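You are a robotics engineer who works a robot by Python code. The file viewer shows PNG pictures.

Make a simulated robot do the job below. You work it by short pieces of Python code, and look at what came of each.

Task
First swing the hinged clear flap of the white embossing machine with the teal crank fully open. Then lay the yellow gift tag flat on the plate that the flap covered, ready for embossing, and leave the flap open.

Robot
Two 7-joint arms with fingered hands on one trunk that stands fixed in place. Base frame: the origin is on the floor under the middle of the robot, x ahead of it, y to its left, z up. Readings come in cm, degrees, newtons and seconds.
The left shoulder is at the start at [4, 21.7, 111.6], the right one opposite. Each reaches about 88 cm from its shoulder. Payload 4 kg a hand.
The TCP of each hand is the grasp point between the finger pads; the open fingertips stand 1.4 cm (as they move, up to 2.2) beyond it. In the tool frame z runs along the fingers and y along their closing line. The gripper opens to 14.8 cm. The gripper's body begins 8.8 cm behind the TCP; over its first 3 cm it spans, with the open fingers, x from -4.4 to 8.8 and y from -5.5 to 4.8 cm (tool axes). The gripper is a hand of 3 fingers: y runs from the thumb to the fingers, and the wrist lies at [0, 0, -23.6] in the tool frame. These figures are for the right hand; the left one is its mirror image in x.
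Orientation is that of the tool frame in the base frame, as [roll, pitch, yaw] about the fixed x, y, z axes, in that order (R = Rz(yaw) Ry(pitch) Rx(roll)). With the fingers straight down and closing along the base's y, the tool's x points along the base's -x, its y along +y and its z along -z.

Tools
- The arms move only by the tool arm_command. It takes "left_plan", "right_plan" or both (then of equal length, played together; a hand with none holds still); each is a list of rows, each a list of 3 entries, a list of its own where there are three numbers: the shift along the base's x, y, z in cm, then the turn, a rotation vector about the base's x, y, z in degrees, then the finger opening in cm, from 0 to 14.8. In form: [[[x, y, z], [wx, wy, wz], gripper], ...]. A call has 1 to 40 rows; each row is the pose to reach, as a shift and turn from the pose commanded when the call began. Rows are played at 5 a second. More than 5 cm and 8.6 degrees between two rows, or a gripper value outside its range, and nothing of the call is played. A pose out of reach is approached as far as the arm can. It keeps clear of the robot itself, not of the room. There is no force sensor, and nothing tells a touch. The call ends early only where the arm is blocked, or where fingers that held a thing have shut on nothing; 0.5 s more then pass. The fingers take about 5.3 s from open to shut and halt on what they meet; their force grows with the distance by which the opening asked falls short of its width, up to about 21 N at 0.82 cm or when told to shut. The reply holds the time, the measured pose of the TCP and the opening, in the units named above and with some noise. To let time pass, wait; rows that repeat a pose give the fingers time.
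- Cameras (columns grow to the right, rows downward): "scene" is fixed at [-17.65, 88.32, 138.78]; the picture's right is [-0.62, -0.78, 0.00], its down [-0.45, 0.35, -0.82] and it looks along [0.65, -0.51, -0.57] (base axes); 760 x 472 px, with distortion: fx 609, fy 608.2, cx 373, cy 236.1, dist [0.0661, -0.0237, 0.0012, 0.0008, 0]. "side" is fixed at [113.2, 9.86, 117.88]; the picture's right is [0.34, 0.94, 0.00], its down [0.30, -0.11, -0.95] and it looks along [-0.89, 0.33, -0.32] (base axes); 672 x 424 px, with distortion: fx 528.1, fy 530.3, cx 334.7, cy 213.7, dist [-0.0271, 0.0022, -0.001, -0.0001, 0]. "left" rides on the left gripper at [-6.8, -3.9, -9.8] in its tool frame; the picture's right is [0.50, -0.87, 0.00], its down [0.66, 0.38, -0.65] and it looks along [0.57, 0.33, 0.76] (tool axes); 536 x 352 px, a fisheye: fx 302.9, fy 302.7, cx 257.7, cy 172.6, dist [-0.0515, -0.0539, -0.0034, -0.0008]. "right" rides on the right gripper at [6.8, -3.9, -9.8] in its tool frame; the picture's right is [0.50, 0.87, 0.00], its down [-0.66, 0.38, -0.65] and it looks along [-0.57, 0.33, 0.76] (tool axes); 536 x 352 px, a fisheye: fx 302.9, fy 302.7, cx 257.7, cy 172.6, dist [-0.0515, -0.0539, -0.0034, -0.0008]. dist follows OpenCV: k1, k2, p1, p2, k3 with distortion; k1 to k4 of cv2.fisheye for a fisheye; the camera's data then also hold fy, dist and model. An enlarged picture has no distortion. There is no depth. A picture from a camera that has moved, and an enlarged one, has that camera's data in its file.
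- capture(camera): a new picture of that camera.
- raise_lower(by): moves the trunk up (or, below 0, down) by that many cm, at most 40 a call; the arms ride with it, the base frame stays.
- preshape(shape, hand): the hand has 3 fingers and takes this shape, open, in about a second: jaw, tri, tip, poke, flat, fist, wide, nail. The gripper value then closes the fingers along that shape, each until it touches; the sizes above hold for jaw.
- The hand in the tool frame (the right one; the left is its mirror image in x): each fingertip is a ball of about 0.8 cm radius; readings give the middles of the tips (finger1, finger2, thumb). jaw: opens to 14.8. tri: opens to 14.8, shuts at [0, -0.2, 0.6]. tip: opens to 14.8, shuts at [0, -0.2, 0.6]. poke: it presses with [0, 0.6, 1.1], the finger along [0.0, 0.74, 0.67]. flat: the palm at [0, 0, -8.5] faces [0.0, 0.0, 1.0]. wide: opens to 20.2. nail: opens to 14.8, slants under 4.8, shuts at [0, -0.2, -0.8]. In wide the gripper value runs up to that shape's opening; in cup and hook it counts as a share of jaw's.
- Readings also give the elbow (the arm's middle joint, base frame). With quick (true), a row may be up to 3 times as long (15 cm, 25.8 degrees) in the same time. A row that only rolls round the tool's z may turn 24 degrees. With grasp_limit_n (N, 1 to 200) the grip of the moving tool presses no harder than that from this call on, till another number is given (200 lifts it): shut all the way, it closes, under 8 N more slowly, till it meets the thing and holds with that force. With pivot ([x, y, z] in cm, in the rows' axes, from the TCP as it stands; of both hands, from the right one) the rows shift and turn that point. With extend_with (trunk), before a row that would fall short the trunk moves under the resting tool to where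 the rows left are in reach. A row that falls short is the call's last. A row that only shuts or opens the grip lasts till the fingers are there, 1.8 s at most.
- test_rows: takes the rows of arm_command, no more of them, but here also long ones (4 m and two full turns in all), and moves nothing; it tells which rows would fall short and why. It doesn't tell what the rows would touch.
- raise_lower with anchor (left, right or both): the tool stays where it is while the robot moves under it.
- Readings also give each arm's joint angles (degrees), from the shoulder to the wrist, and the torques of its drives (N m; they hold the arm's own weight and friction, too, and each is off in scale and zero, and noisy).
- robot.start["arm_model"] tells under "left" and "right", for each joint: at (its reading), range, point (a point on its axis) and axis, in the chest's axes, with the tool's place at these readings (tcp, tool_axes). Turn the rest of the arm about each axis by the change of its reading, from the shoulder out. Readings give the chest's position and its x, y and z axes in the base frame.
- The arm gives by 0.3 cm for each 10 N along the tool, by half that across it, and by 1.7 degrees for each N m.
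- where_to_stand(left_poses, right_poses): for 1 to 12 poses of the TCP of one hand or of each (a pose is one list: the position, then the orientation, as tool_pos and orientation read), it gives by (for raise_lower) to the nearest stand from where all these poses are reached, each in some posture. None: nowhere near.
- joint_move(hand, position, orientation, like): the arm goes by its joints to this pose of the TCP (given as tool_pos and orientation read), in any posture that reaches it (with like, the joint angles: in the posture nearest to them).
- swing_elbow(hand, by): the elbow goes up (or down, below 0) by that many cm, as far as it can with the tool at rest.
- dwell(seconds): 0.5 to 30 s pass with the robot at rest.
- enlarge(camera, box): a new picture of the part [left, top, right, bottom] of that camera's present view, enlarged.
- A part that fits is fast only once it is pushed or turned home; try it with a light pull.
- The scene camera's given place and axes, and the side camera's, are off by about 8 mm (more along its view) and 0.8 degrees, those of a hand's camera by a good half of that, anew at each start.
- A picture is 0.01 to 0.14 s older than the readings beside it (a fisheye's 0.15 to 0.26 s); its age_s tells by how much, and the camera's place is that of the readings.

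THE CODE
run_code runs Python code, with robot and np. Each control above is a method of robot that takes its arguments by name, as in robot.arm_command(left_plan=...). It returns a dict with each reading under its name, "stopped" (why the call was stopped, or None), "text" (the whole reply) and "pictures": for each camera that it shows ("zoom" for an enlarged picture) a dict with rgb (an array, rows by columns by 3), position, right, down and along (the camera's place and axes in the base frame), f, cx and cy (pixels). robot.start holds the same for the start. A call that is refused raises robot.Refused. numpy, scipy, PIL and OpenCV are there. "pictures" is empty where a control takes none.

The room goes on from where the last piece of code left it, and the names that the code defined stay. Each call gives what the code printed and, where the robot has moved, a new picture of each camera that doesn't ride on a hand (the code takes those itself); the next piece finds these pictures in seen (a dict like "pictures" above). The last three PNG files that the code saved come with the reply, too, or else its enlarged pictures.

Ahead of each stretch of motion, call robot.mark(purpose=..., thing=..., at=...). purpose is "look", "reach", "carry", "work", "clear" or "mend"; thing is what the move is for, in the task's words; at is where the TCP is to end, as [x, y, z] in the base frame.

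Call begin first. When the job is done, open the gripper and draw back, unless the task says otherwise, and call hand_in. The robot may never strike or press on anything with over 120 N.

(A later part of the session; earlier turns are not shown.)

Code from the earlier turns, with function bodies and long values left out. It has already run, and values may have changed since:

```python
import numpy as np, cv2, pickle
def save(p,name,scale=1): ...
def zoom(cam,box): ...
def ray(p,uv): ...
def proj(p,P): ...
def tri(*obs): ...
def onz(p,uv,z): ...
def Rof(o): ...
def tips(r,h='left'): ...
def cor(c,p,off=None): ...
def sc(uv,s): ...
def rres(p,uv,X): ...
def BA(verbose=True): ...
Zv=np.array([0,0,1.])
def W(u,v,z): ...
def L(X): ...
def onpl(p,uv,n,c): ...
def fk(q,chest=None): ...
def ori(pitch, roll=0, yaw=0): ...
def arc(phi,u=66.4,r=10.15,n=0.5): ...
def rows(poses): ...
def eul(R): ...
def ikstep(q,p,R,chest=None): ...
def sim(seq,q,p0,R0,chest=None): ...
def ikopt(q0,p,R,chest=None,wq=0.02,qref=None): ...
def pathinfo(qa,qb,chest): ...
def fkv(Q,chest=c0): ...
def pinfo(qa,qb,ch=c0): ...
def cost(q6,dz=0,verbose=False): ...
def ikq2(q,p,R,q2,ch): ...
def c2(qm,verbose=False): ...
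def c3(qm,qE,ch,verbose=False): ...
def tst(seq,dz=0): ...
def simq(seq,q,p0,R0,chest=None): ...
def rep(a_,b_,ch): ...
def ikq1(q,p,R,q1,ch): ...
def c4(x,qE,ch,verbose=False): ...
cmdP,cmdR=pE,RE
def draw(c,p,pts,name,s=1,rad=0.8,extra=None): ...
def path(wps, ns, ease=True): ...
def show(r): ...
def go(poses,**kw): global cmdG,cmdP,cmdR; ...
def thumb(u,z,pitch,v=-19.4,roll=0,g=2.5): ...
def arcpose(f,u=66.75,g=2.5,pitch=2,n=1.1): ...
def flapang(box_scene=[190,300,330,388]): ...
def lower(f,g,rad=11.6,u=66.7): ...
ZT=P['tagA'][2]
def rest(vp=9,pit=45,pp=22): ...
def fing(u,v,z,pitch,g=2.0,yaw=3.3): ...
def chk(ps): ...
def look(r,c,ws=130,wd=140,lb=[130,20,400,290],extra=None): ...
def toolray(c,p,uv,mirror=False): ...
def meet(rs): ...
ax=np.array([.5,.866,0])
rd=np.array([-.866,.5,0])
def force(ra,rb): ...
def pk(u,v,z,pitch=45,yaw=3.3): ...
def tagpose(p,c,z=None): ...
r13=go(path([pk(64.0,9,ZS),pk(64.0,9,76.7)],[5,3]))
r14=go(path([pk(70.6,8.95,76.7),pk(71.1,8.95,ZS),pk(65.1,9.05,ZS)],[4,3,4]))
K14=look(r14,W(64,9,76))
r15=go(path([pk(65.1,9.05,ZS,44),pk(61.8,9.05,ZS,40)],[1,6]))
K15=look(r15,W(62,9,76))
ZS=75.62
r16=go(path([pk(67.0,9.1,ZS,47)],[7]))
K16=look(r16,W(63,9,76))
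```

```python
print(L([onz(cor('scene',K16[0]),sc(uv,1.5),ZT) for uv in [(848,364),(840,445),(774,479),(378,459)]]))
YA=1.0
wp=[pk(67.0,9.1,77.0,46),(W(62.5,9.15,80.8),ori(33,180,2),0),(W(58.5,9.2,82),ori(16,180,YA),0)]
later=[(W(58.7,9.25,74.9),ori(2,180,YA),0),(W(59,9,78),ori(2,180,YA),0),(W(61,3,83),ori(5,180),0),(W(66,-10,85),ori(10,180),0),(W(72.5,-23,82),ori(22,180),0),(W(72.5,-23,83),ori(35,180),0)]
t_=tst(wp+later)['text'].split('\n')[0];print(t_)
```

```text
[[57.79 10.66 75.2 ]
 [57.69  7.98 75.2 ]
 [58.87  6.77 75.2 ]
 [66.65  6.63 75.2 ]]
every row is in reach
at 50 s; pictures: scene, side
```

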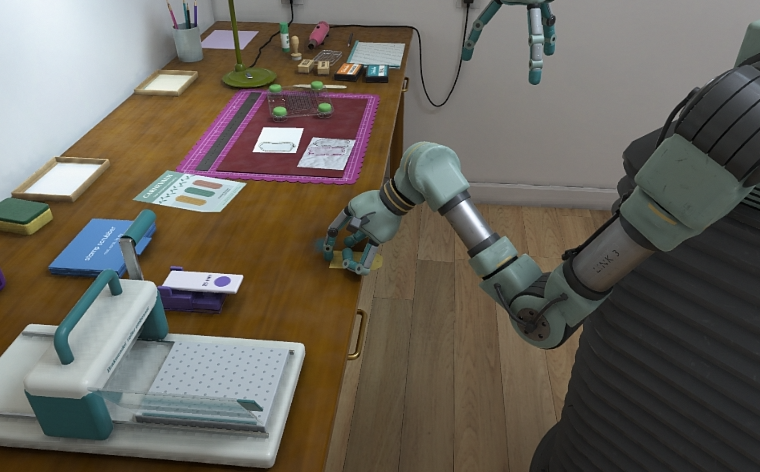

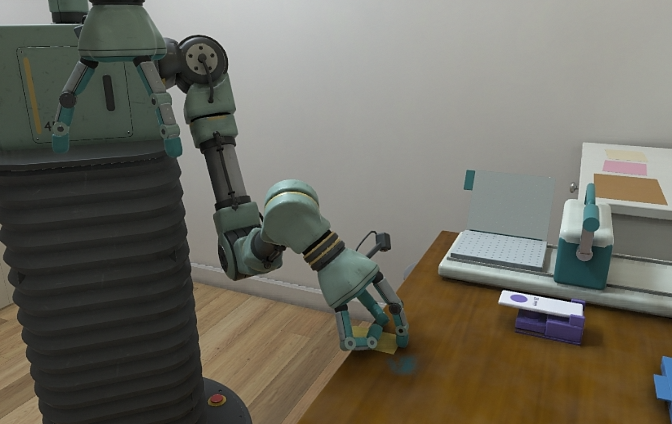

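```python
robot.mark(purpose='reach',thing='yellow gift tag',at=list(map(float,W(58.9,9.27,74.9))))
ps=path(wp,[3,4,4]);chk(ps)
r17=go(ps)
r17=robot.preshape(shape='jaw',hand='left');cmdG=14.8;show(r17)
ps=path([(W(58.4,9.27,75.9),ori(4,180,YA),9.4),(W(58.6,9.27,74.8),ori(2,180,YA),3.0)],[10,12]);chk(ps)
r18=go(ps)
K18=look(r18,W(60,9,75))
print(tagpose(K18[1],'side'));print(tagpose(K18[0],'scene'))
```

```text
max step 1.6502945466919852 5.62297863465044
t 52.9 stopped None tcp [58.35  9.25 82.01] cmd [58.5  9.2 82. ] rot err [-0.  -0.2 -0.1] g 0.03
tips [[-1.71, 1.03, -3.19], [1.62, 0.9, -3.21], [-0.04, 0.02, 0.63]] 
 [[54.97  7.6  81.91]
 [55.04 10.93 82.04]
 [58.95  9.2  81.82]]
[1.1, 3.4, -9.1, 124.9, 100.7, 89.5, 19.2] [5.87, 1.33, -0.19, 4.18, -0.52, -0.61, 0.0] [7.7, 23.47, 75.19] [0.42, 0.09, 111.52]
t 53.8 stopped None tcp [58.36  9.23 81.99] cmd [58.5  9.2 82. ] rot err [-0.  -0.  -0.2] g 14.42
tips [[-6.62, 3.95, 0.71], [6.59, 3.85, 0.7], [-0.05, -7.57, 0.94]] 
 [[57.86  2.62 78.  ]
 [58.06 15.83 78.1 ]
 [61.35  9.14 89.01]]
[1.1, 3.5, -9.1, 124.9, 100.6, 89.4, 19.4] [6.31, 1.02, 0.33, 4.44, -0.48, -0.55, -0.05] [7.7, 23.47, 75.19] [0.42, 0.09, 111.52]
max step 0.8720110849667084 1.7190862329803325
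t 59.2 stopped None tcp [58.49  9.35 74.82] cmd [58.6   9.27 74.8 ] rot err [ 0.2 -0.1  0.1] g 3.07
tips [[-1.82, 1.11, 0.45], [2.01, 1.24, 0.55], [0.01, -2.35, 0.58]] 
 [[58.87  7.52 73.7 ]
 [59.03 11.35 73.55]
 [59.16  9.36 77.15]]
[-3.7, 8.6, -16.3, 103.5, 81.2, 76.7, 59.3] [5.47, 1.21, 1.1, 4.71, -0.66, -0.3, -0.04] [4.64, 26.22, 75.07] [0.41, 0.1, 111.52]
scene [621.2 463.2]
scene [632.6 352.6]
scene [615.6 266.8]
side [481.2 325.4]
side [417.  426.8]
side [460.7 228.2]
left [362.2 512.8]
left [503.7 696.6]
left [671.7 497.8]
[[57.29 10.51]
 [57.3   8.07]
 [57.74  7.48]
 [58.79  6.75]
 [65.99  6.67]
 [66.23  6.81]
 [66.29 11.42]
 [66.13 11.66]
 [58.48 11.82]]
[[66.24  6.65]
 [66.33 11.73]
 [60.32 11.86]
 [58.08 11.47]
 [57.34 10.62]
 [57.25  7.95]
 [58.35  6.82]]
at 59 s; pictures: scene, side, a.png, b.png, c.png
```

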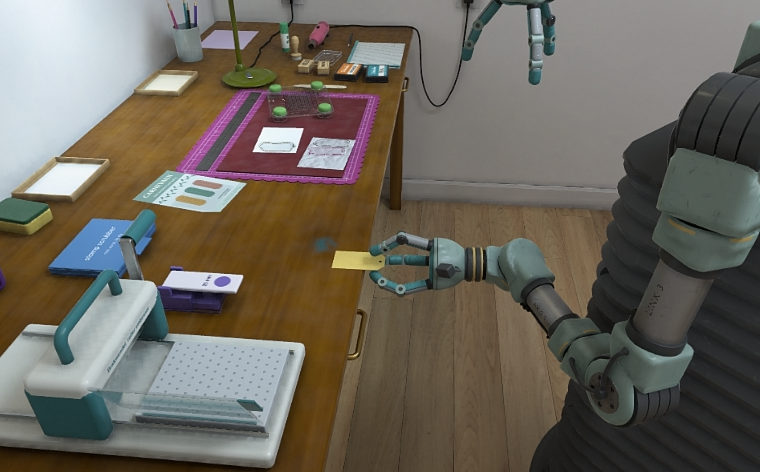

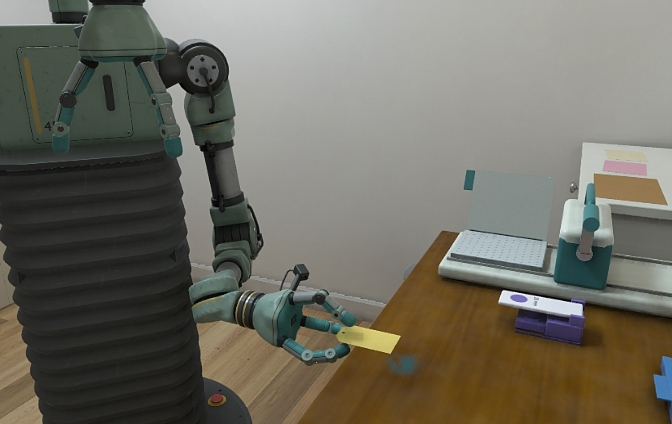

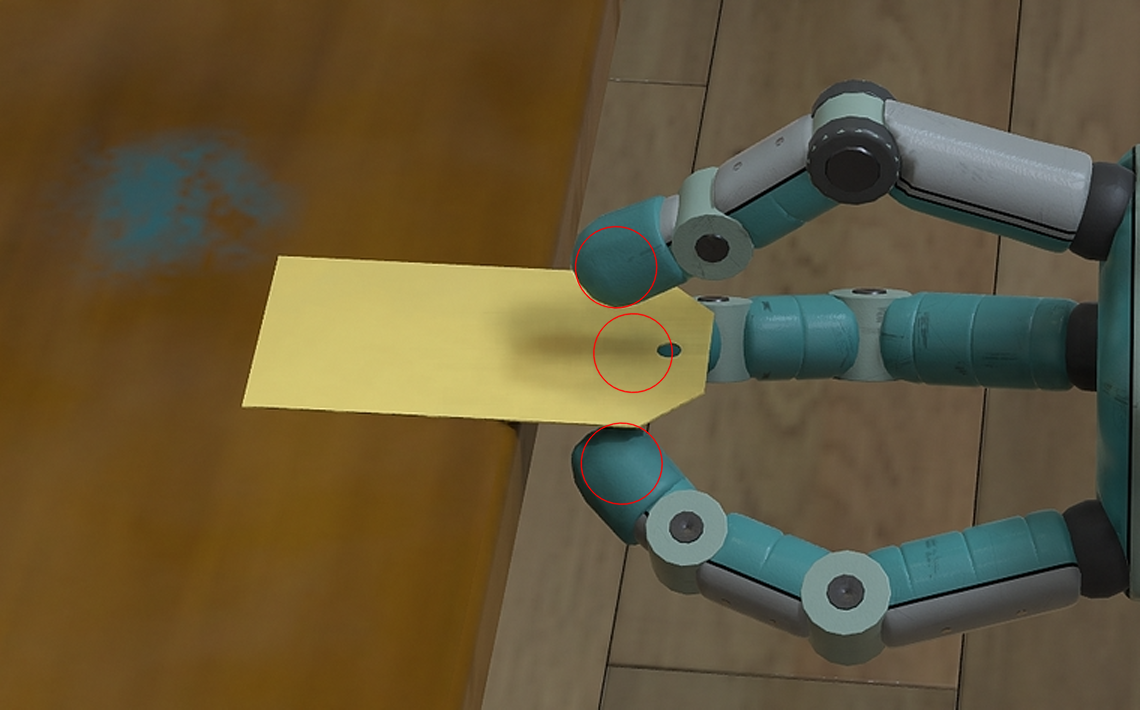

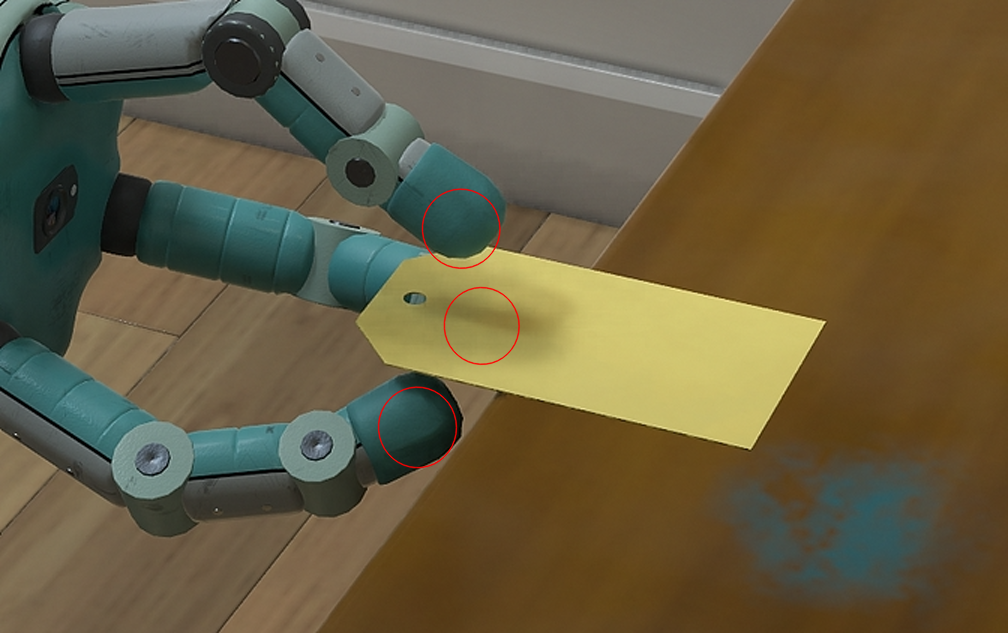

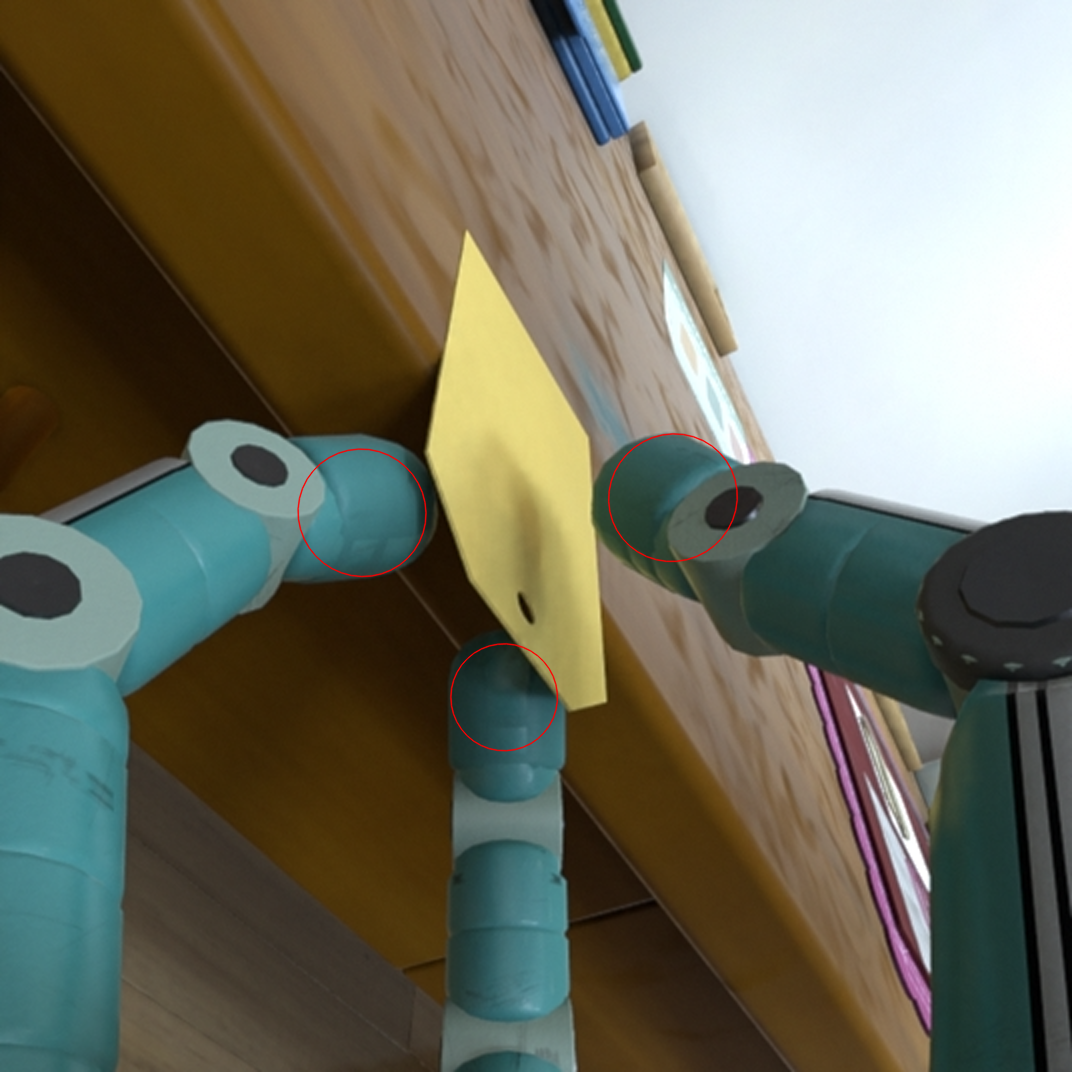

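```python
pG=W(58.65,9.27,74.87)
r19=go([(pG,cmdR,2.4),(pG,cmdR,0.0)],grasp_limit_n=8)
K19=look(r19,W(60,9,75))
```

```text
t 61.8 stopped None tcp [58.51  9.37 74.86] cmd [58.65  9.27 74.87] rot err [ 0.2 -0.1  0.1] g 0.21
tips [[-0.56, 0.37, 0.5], [0.63, 0.38, 0.49], [0.03, -0.83, 0.55]] 
 [[58.98  8.8  74.47]
 [58.99  9.99 74.46]
 [59.09  9.39 75.67]]
[-3.7, 8.6, -16.3, 103.5, 81.2, 76.7, 59.2] [5.32, 1.64, 0.98, 4.69, -0.63, -0.3, -0.02] [4.64, 26.38, 75.25] [0.31, 0.06, 111.54]
scene [622.  392.6]
scene [627.6 357.2]
scene [619.6 326.3]
side [463.1 325. ]
side [441.3 354.5]
side [456.8 290.5]
left [464.8 556.2]
left [508.8 616.6]
left [566.3 548.6]
at 62 s; pictures: scene, side, a.png, b.png, c.png
```

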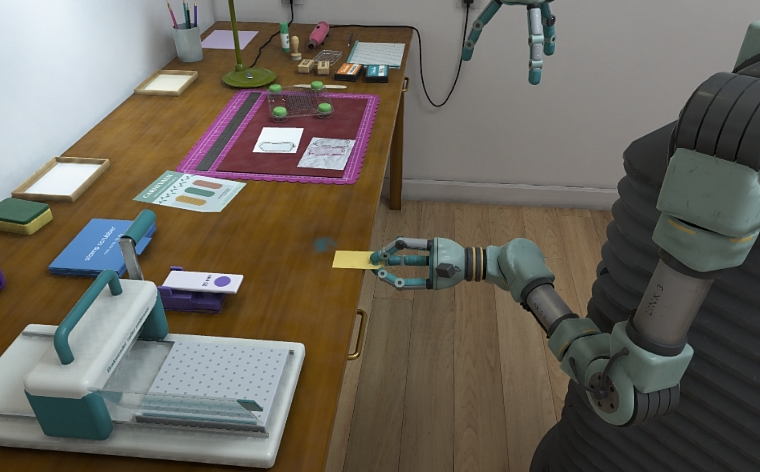

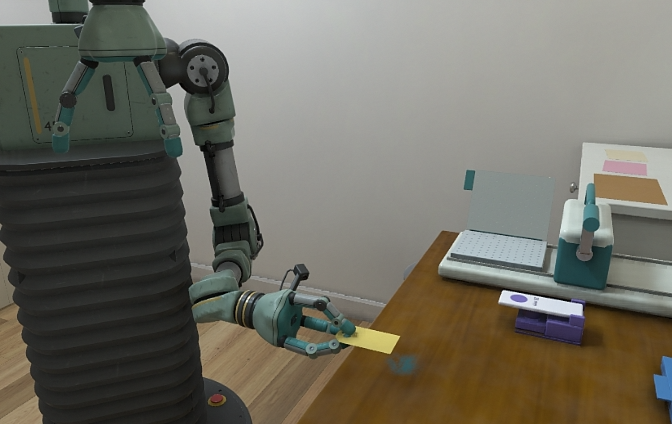

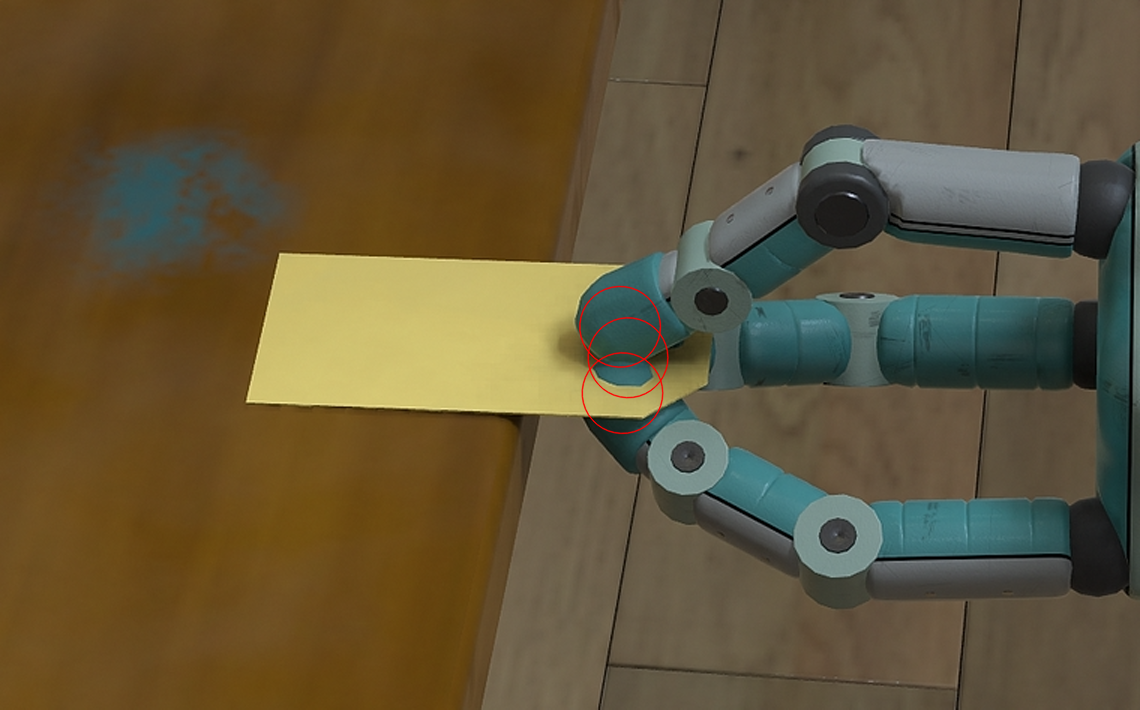

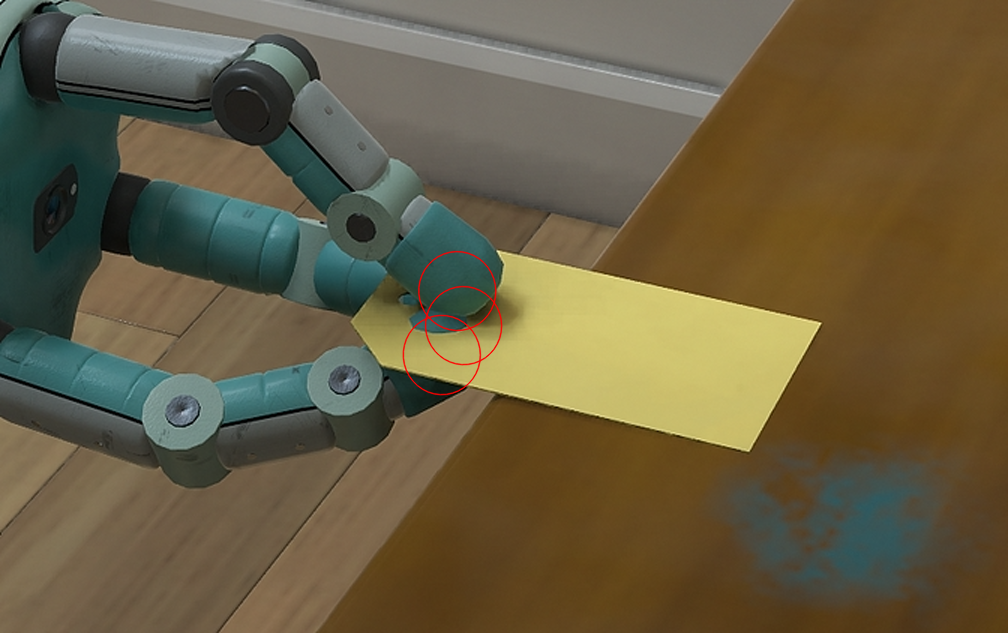

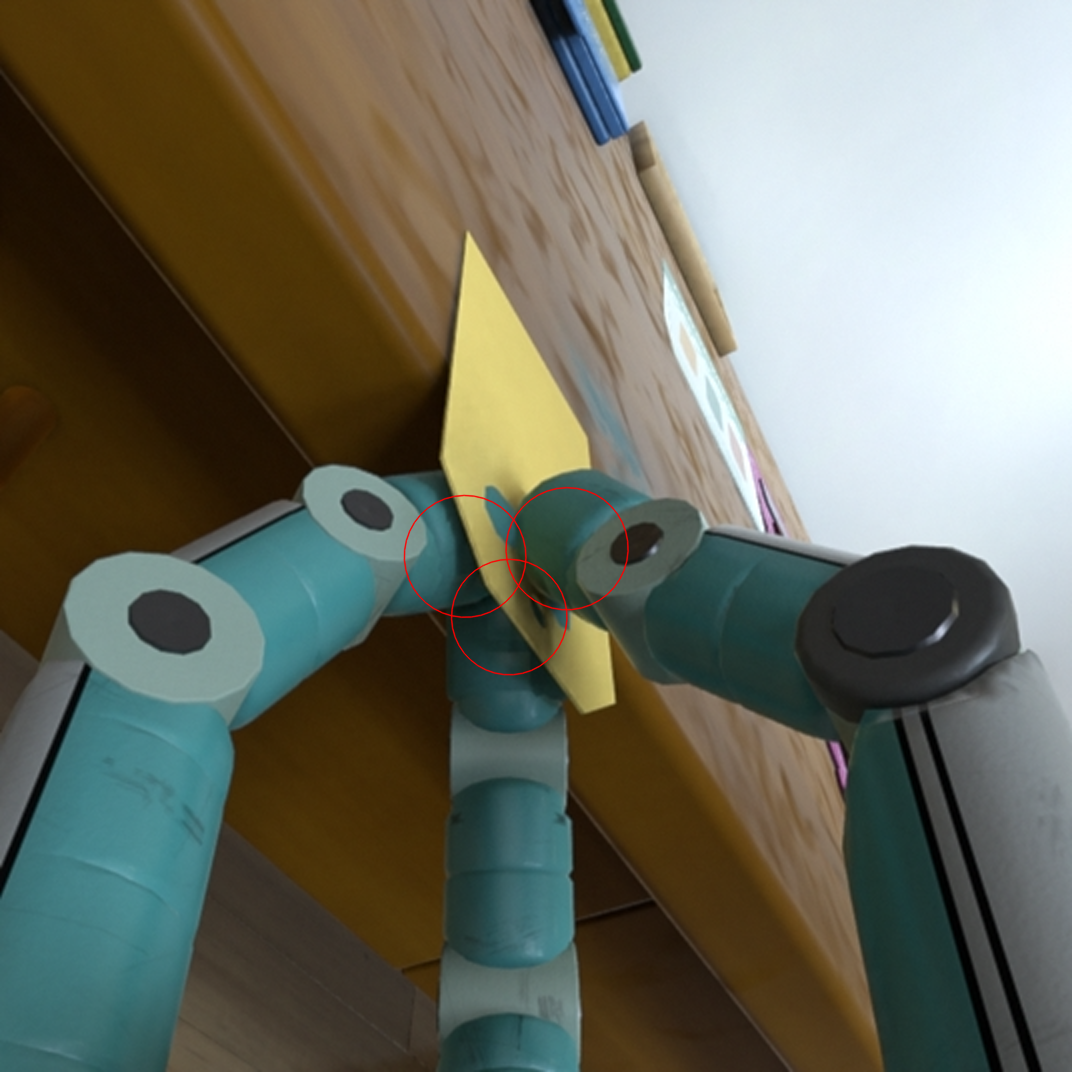

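```python
robot.mark(purpose='carry',thing='yellow gift tag',at=list(map(float,W(72.8,-23,82))))
r20=go(path([(W(59.2,9.27,77.0),cmdR,0),(W(62,8,80.2),ori(4,180,YA),0)],[4,4]))
K20=look(r20,W(64,8,80))
```

```text
t 63.8 stopped None tcp [61.97  8.03 80.19] cmd [62.   8.  80.2] rot err [0.  0.1 0.1] g 0.21
tips [[-0.56, 0.37, 0.5], [0.63, 0.38, 0.49], [0.03, -0.83, 0.55]] 
 [[62.44  7.46 79.79]
 [62.45  8.65 79.78]
 [62.58  8.05 80.98]]
[-0.9, 11.3, -11.7, 112.9, 93.3, 77.3, 45.1] [6.45, 3.1, 2.02, 4.96, -0.54, -0.36, -0.08] [6.42, 27.86, 75.84] [0.33, 0.08, 111.54]
scene [653.2 396.4]
scene [660.7 361.3]
scene [648.4 327.3]
side [443.  305.5]
side [423.1 332.5]
side [440.6 267.6]
left [461.9 536.7]
left [505.7 597.6]
left [562.7 529.1]
at 64 s; pictures: scene, side, a.png, b.png, c.png
```

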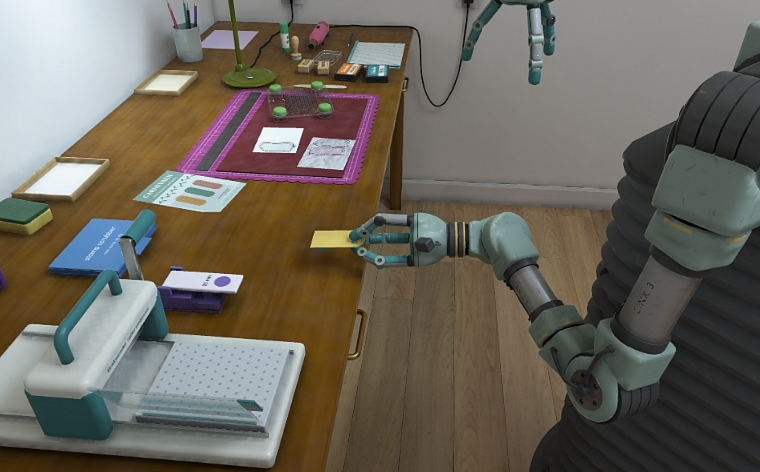

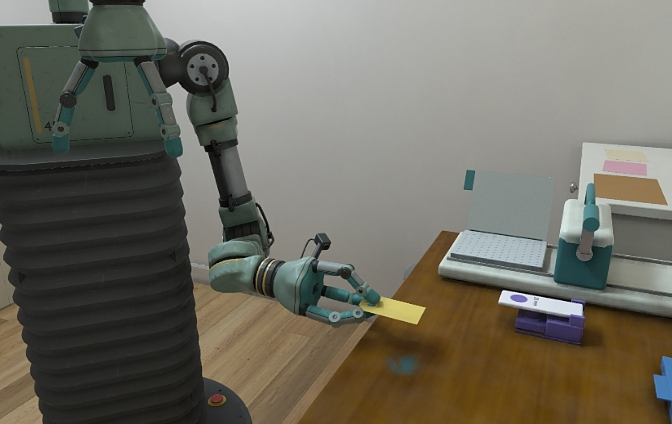

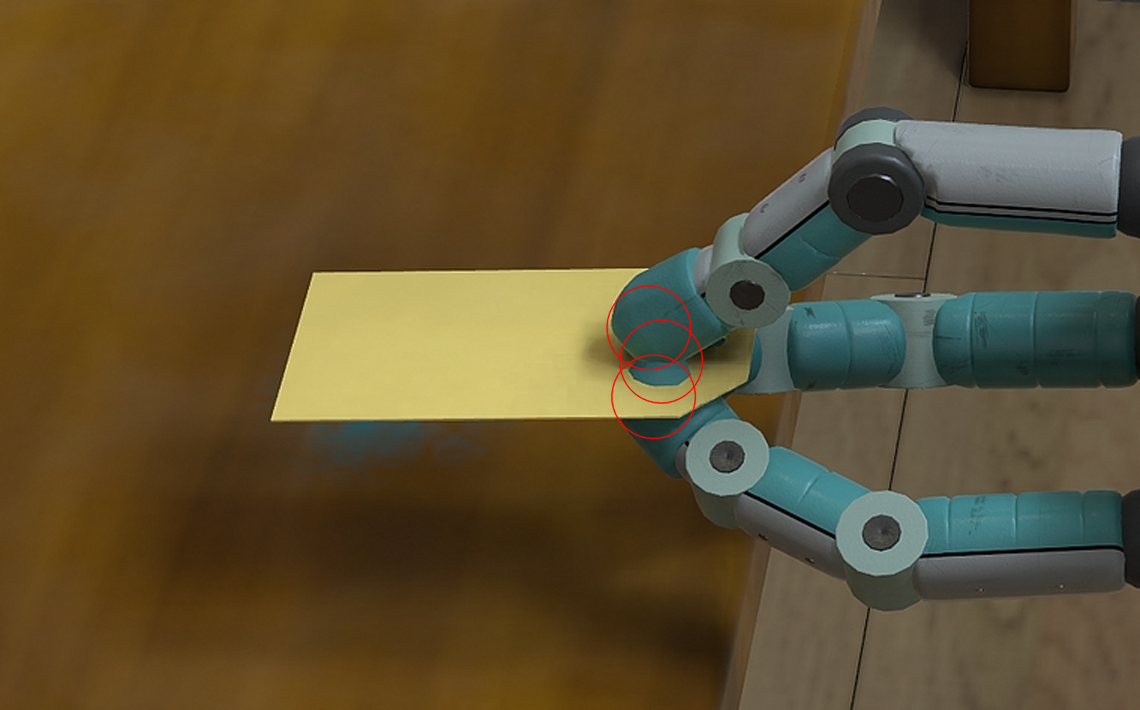

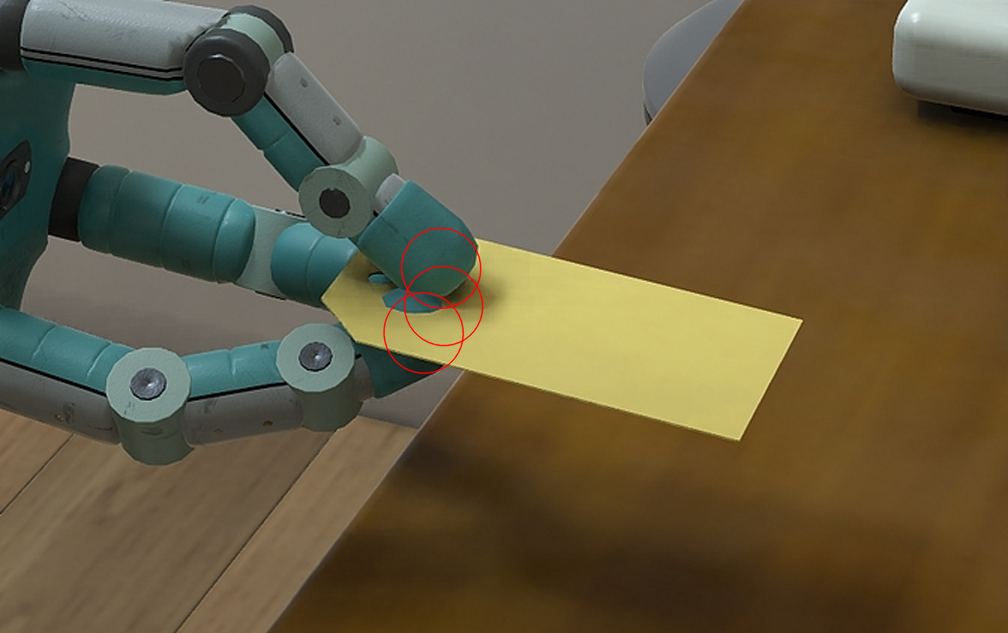

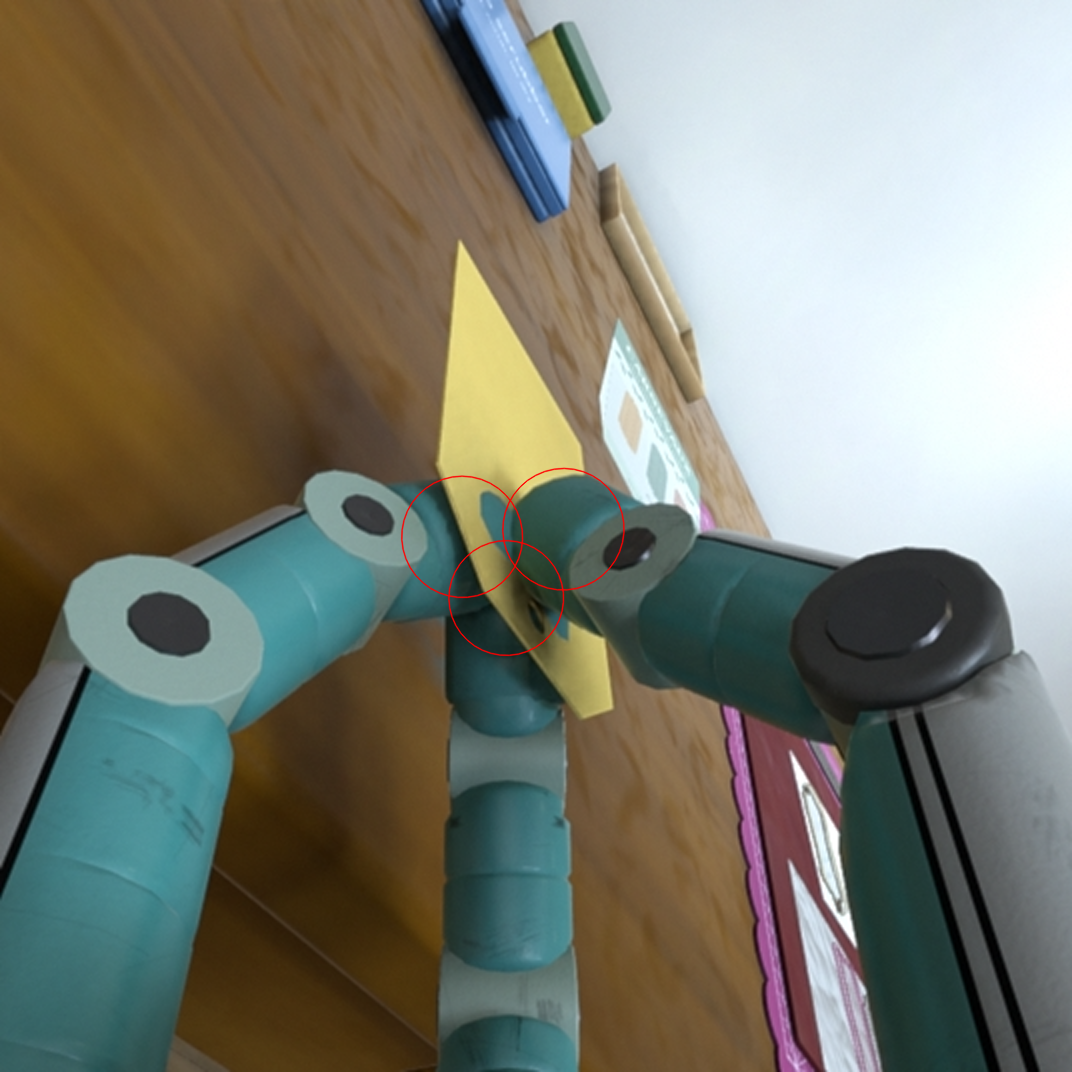

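```python
cs=[tri((cor('scene',K20[0]),sc(a_,1.5)),(cor('side',K20[1]),sc(b_,1.5))) for a_,b_ in (((314,272),(741,439)),((271,420),(803,320)))]
TC=np.array([cmdR.T@(c[0]-cmdP) for c in cs]);print(TC,[c[1] for c in cs])
for nm,a_,b_ in (('distal',(727,456),(316,356)),('mid',(881,532),(148,384))):
    Y,e2=meet([toolray('scene',K20[0],sc(a_,1.5)),toolray('side',K20[1],sc(b_,1.5),True)]);print(nm,Y,Y@ax,Y@rd)
RP=ori(21,180,0);far=TC.mean(0)
pPl=W(80.3,-23.1,79.42)-RP@far;print(L(pPl))
wp=[(W(65,-4,84.0),ori(9,180),0),(W(69.5,-17,85),ori(16,180),0),(pPl+Zv*1.0,RP,0)]
ps=path(wp,[6,6,7]);chk(ps)
t_=tst(ps+[(pPl,RP,0),(pPl+Zv,RP,7),(W(68,-22.5,87),ori(18,180),7),(W(60,-22,88),ori(8,180),7)])['text'].split('\n')[0];print(t_)
if t_.startswith('every'):
    robot.mark(purpose='carry',thing='yellow gift tag',at=list(map(float,pPl)))
    r21=go(ps)
    K21=look(r21,W(74,-23,81),ws=200,wd=150,extra=cmdP+TC@cmdR.T)
```

```text
[[ 2.68 -0.42  7.54]
 [-2.3  -0.39  7.5 ]] [[0.01, 0.01], [0.01, 0.01]]
distal [-2.46  0.43 -1.15] -0.858737274567702 2.3492468277694067
mid [-3.92  1.17 -4.14] -0.9478395153507184 3.975713843894398
[ 73.14 -23.29  81.73]
max step 2.817807581812527 1.2777288993950375
every row is in reach
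t 67.9 stopped None tcp [ 73.06 -23.28  82.76] cmd [ 73.14 -23.29  82.73] rot err [-0.1  0.   0.2] g 0.21
tips [[-0.56, 0.37, 0.5], [0.63, 0.38, 0.49], [0.03, -0.83, 0.55]] 
 [[ 73.39 -23.84  82.23]
 [ 73.38 -22.65  82.23]
 [ 73.87 -23.26  83.34]]
[-40.0, 48.8, 33.0, 116.1, 159.5, 58.4, 54.4] [-0.24, 10.35, 8.65, 2.78, -0.48, -0.4, 0.01] [-8.72, 50.1, 92.54] [0.24, 0.11, 111.64]
scene [576.2 352.1]
scene [592.5 312.4]
scene [555.9 295. ]
side [489.5 264.8]
side [482.1 278.9]
side [507.  237.3]
left [458.1 543.2]
left [502.9 604.5]
left [560.5 535.3]
at 68 s; pictures: scene, side, a.png, b.png, c.png
```

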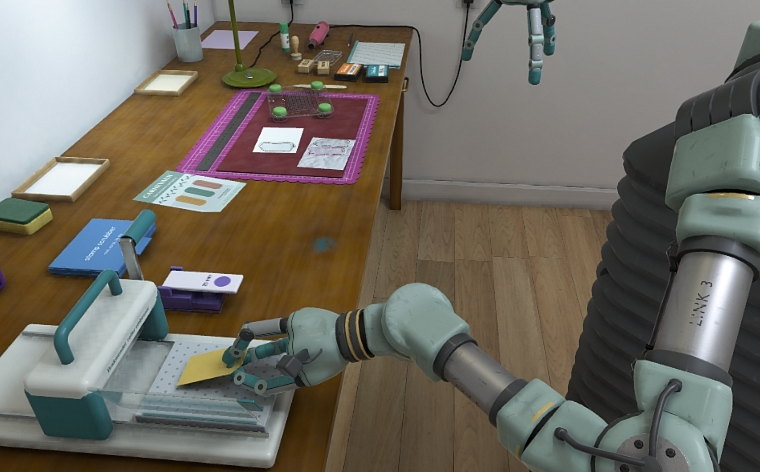

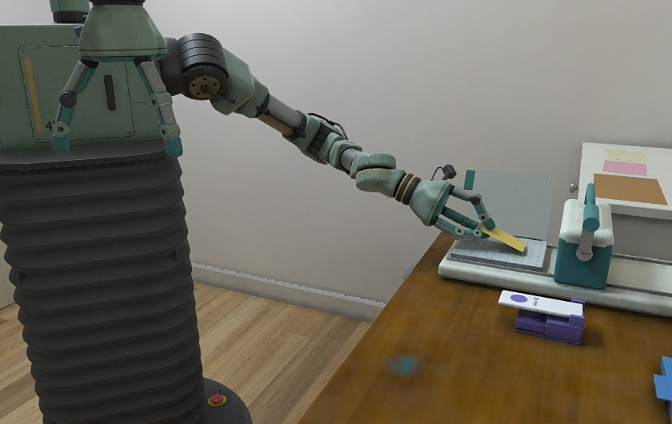

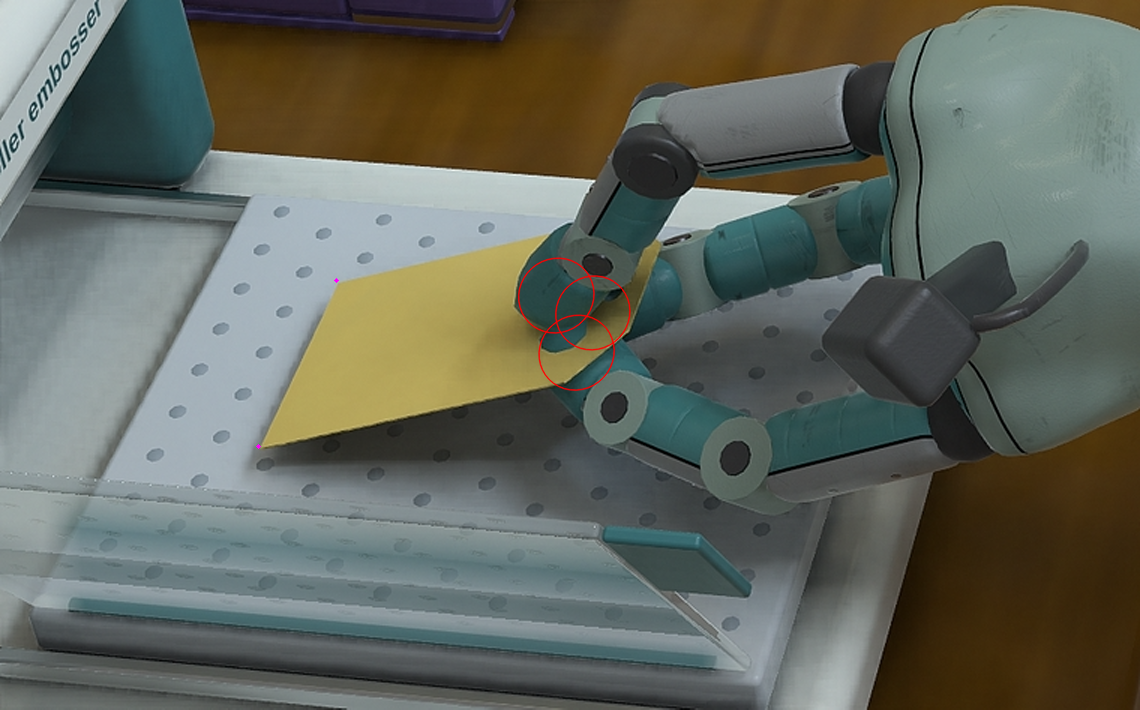

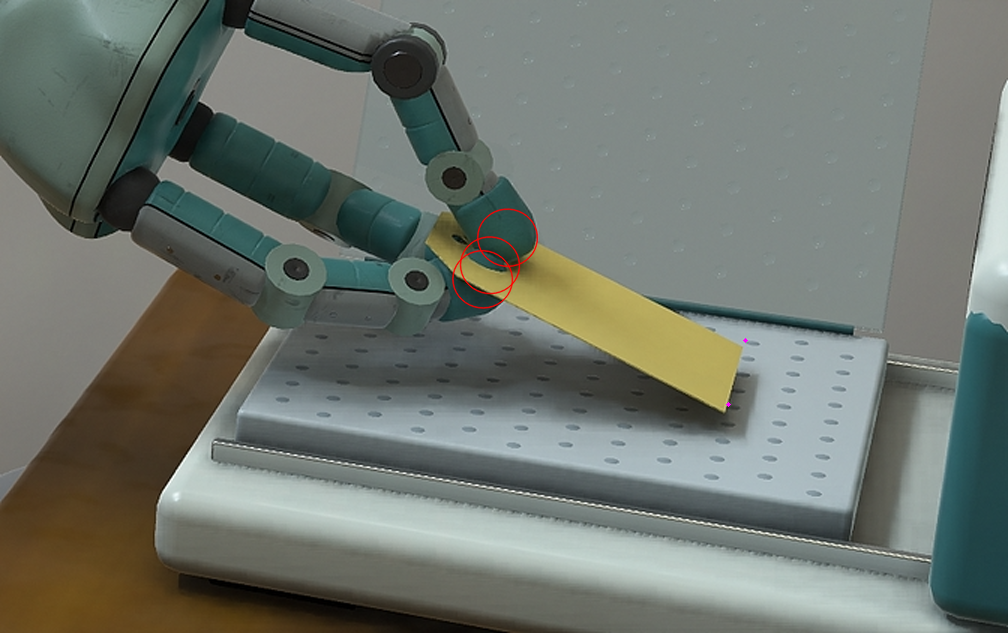

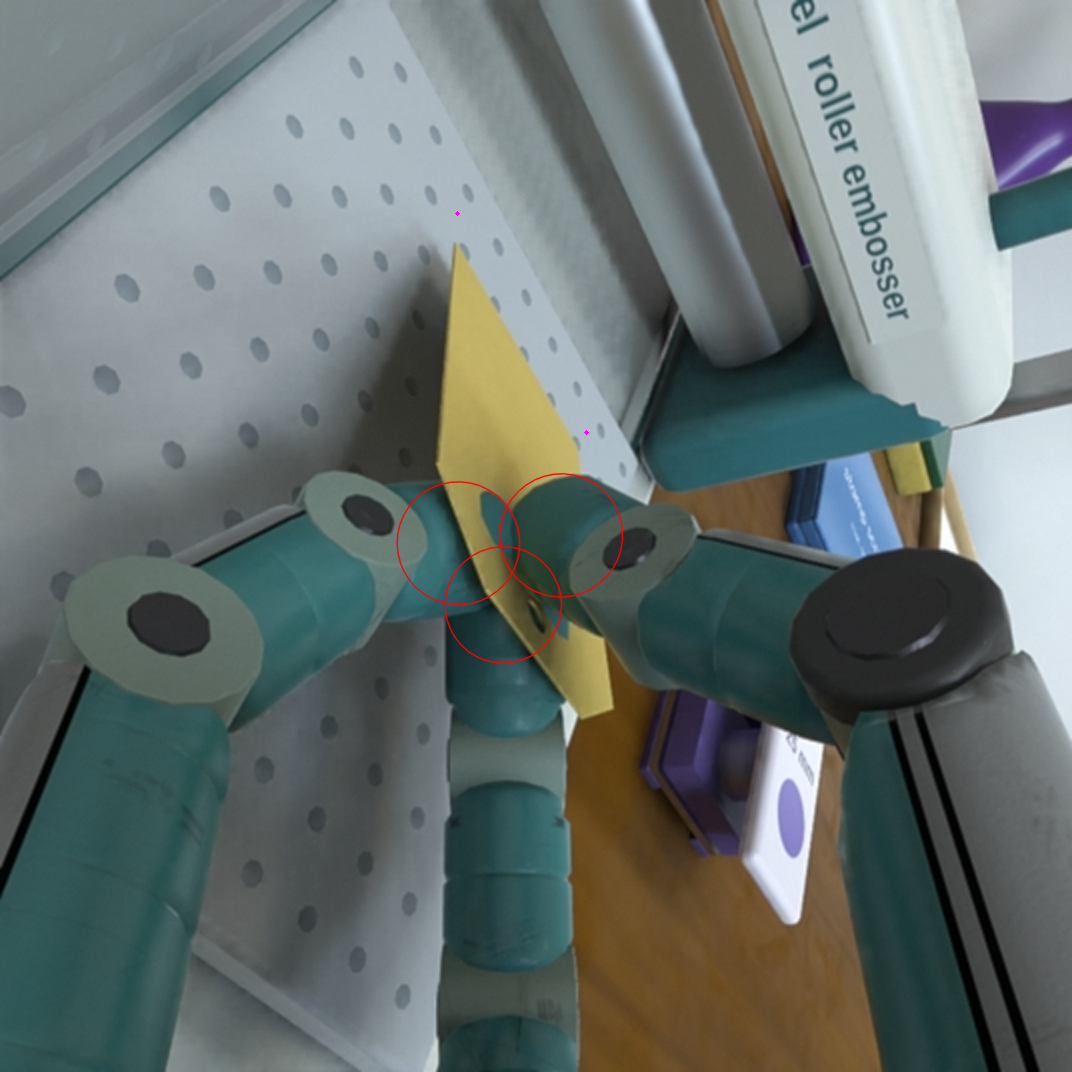

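```python
p0_=W(73.15,-23.3,0)
ps=path([(p0_+Zv*81.8,RP,0)],[4])
r22=go(ps)
robot.mark(purpose='clear',thing='yellow gift tag',at=list(map(float,p0_+Zv*83.0)))
ps=[(p0_+Zv*np.interp(g,[0,1,2,3.5,5,6.6,7.4],[81.8,81.88,82.05,82.3,82.58,82.85,83.0]),RP,g) for g in np.linspace(.6,7.4,14)]
r22=go(ps)
K22=look(r22,W(74,-23,81),ws=200,wd=150)
print(tagpose(K22[0],'scene',79.45))
```

```text
t 69.2 stopped None tcp [ 73.06 -23.4   81.75] cmd [ 73.15 -23.3   81.8 ] rot err [-0.1  0.1  0.2] g 0.21
tips [[-0.56, 0.37, 0.5], [0.63, 0.38, 0.49], [0.03, -0.83, 0.55]] 
 [[ 73.39 -23.96  81.22]
 [ 73.39 -22.77  81.22]
 [ 73.87 -23.37  82.33]]
[-39.1, 47.9, 31.9, 114.9, 158.7, 56.9, 54.8] [-0.45, 10.3, 8.9, 2.79, -0.4, -0.37, 0.03] [-8.81, 50.04, 91.57] [0.24, 0.1, 111.64]
t 74.5 stopped None tcp [ 73.24 -23.21  82.9 ] cmd [ 73.15 -23.3   83.  ] rot err [-0.1  0.1  0.2] g 7.31
tips [[-3.76, 2.12, 0.57], [3.87, 2.19, 0.62], [-0.01, -4.38, 0.64]] 
 [[ 73.   -26.96  80.71]
 [ 73.05 -19.33  80.64]
 [ 75.4  -23.23  86.76]]
[-40.2, 49.0, 33.3, 116.2, 159.8, 58.5, 54.2] [-0.31, 11.1, 9.0, 3.27, -0.43, -0.25, -0.07] [-8.82, 50.14, 92.96] [0.24, 0.11, 111.64]
scene [560.8 511.8]
scene [657.4 257. ]
scene [464.4 174.5]
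side [488.6 276.5]
side [444.2 371.8]
side [575.1 128.5]
left [195.3 415.6]
left [504.9 771.3]
left [815.5 411.5]
[[ 80.77 -25.74]
 [ 80.88 -20.78]
 [ 73.19 -20.61]
 [ 71.95 -21.78]
 [ 71.88 -24.35]
 [ 72.65 -25.2 ]
 [ 74.41 -25.64]]
at 75 s; pictures: scene, side, a.png, b.png, c.png
```

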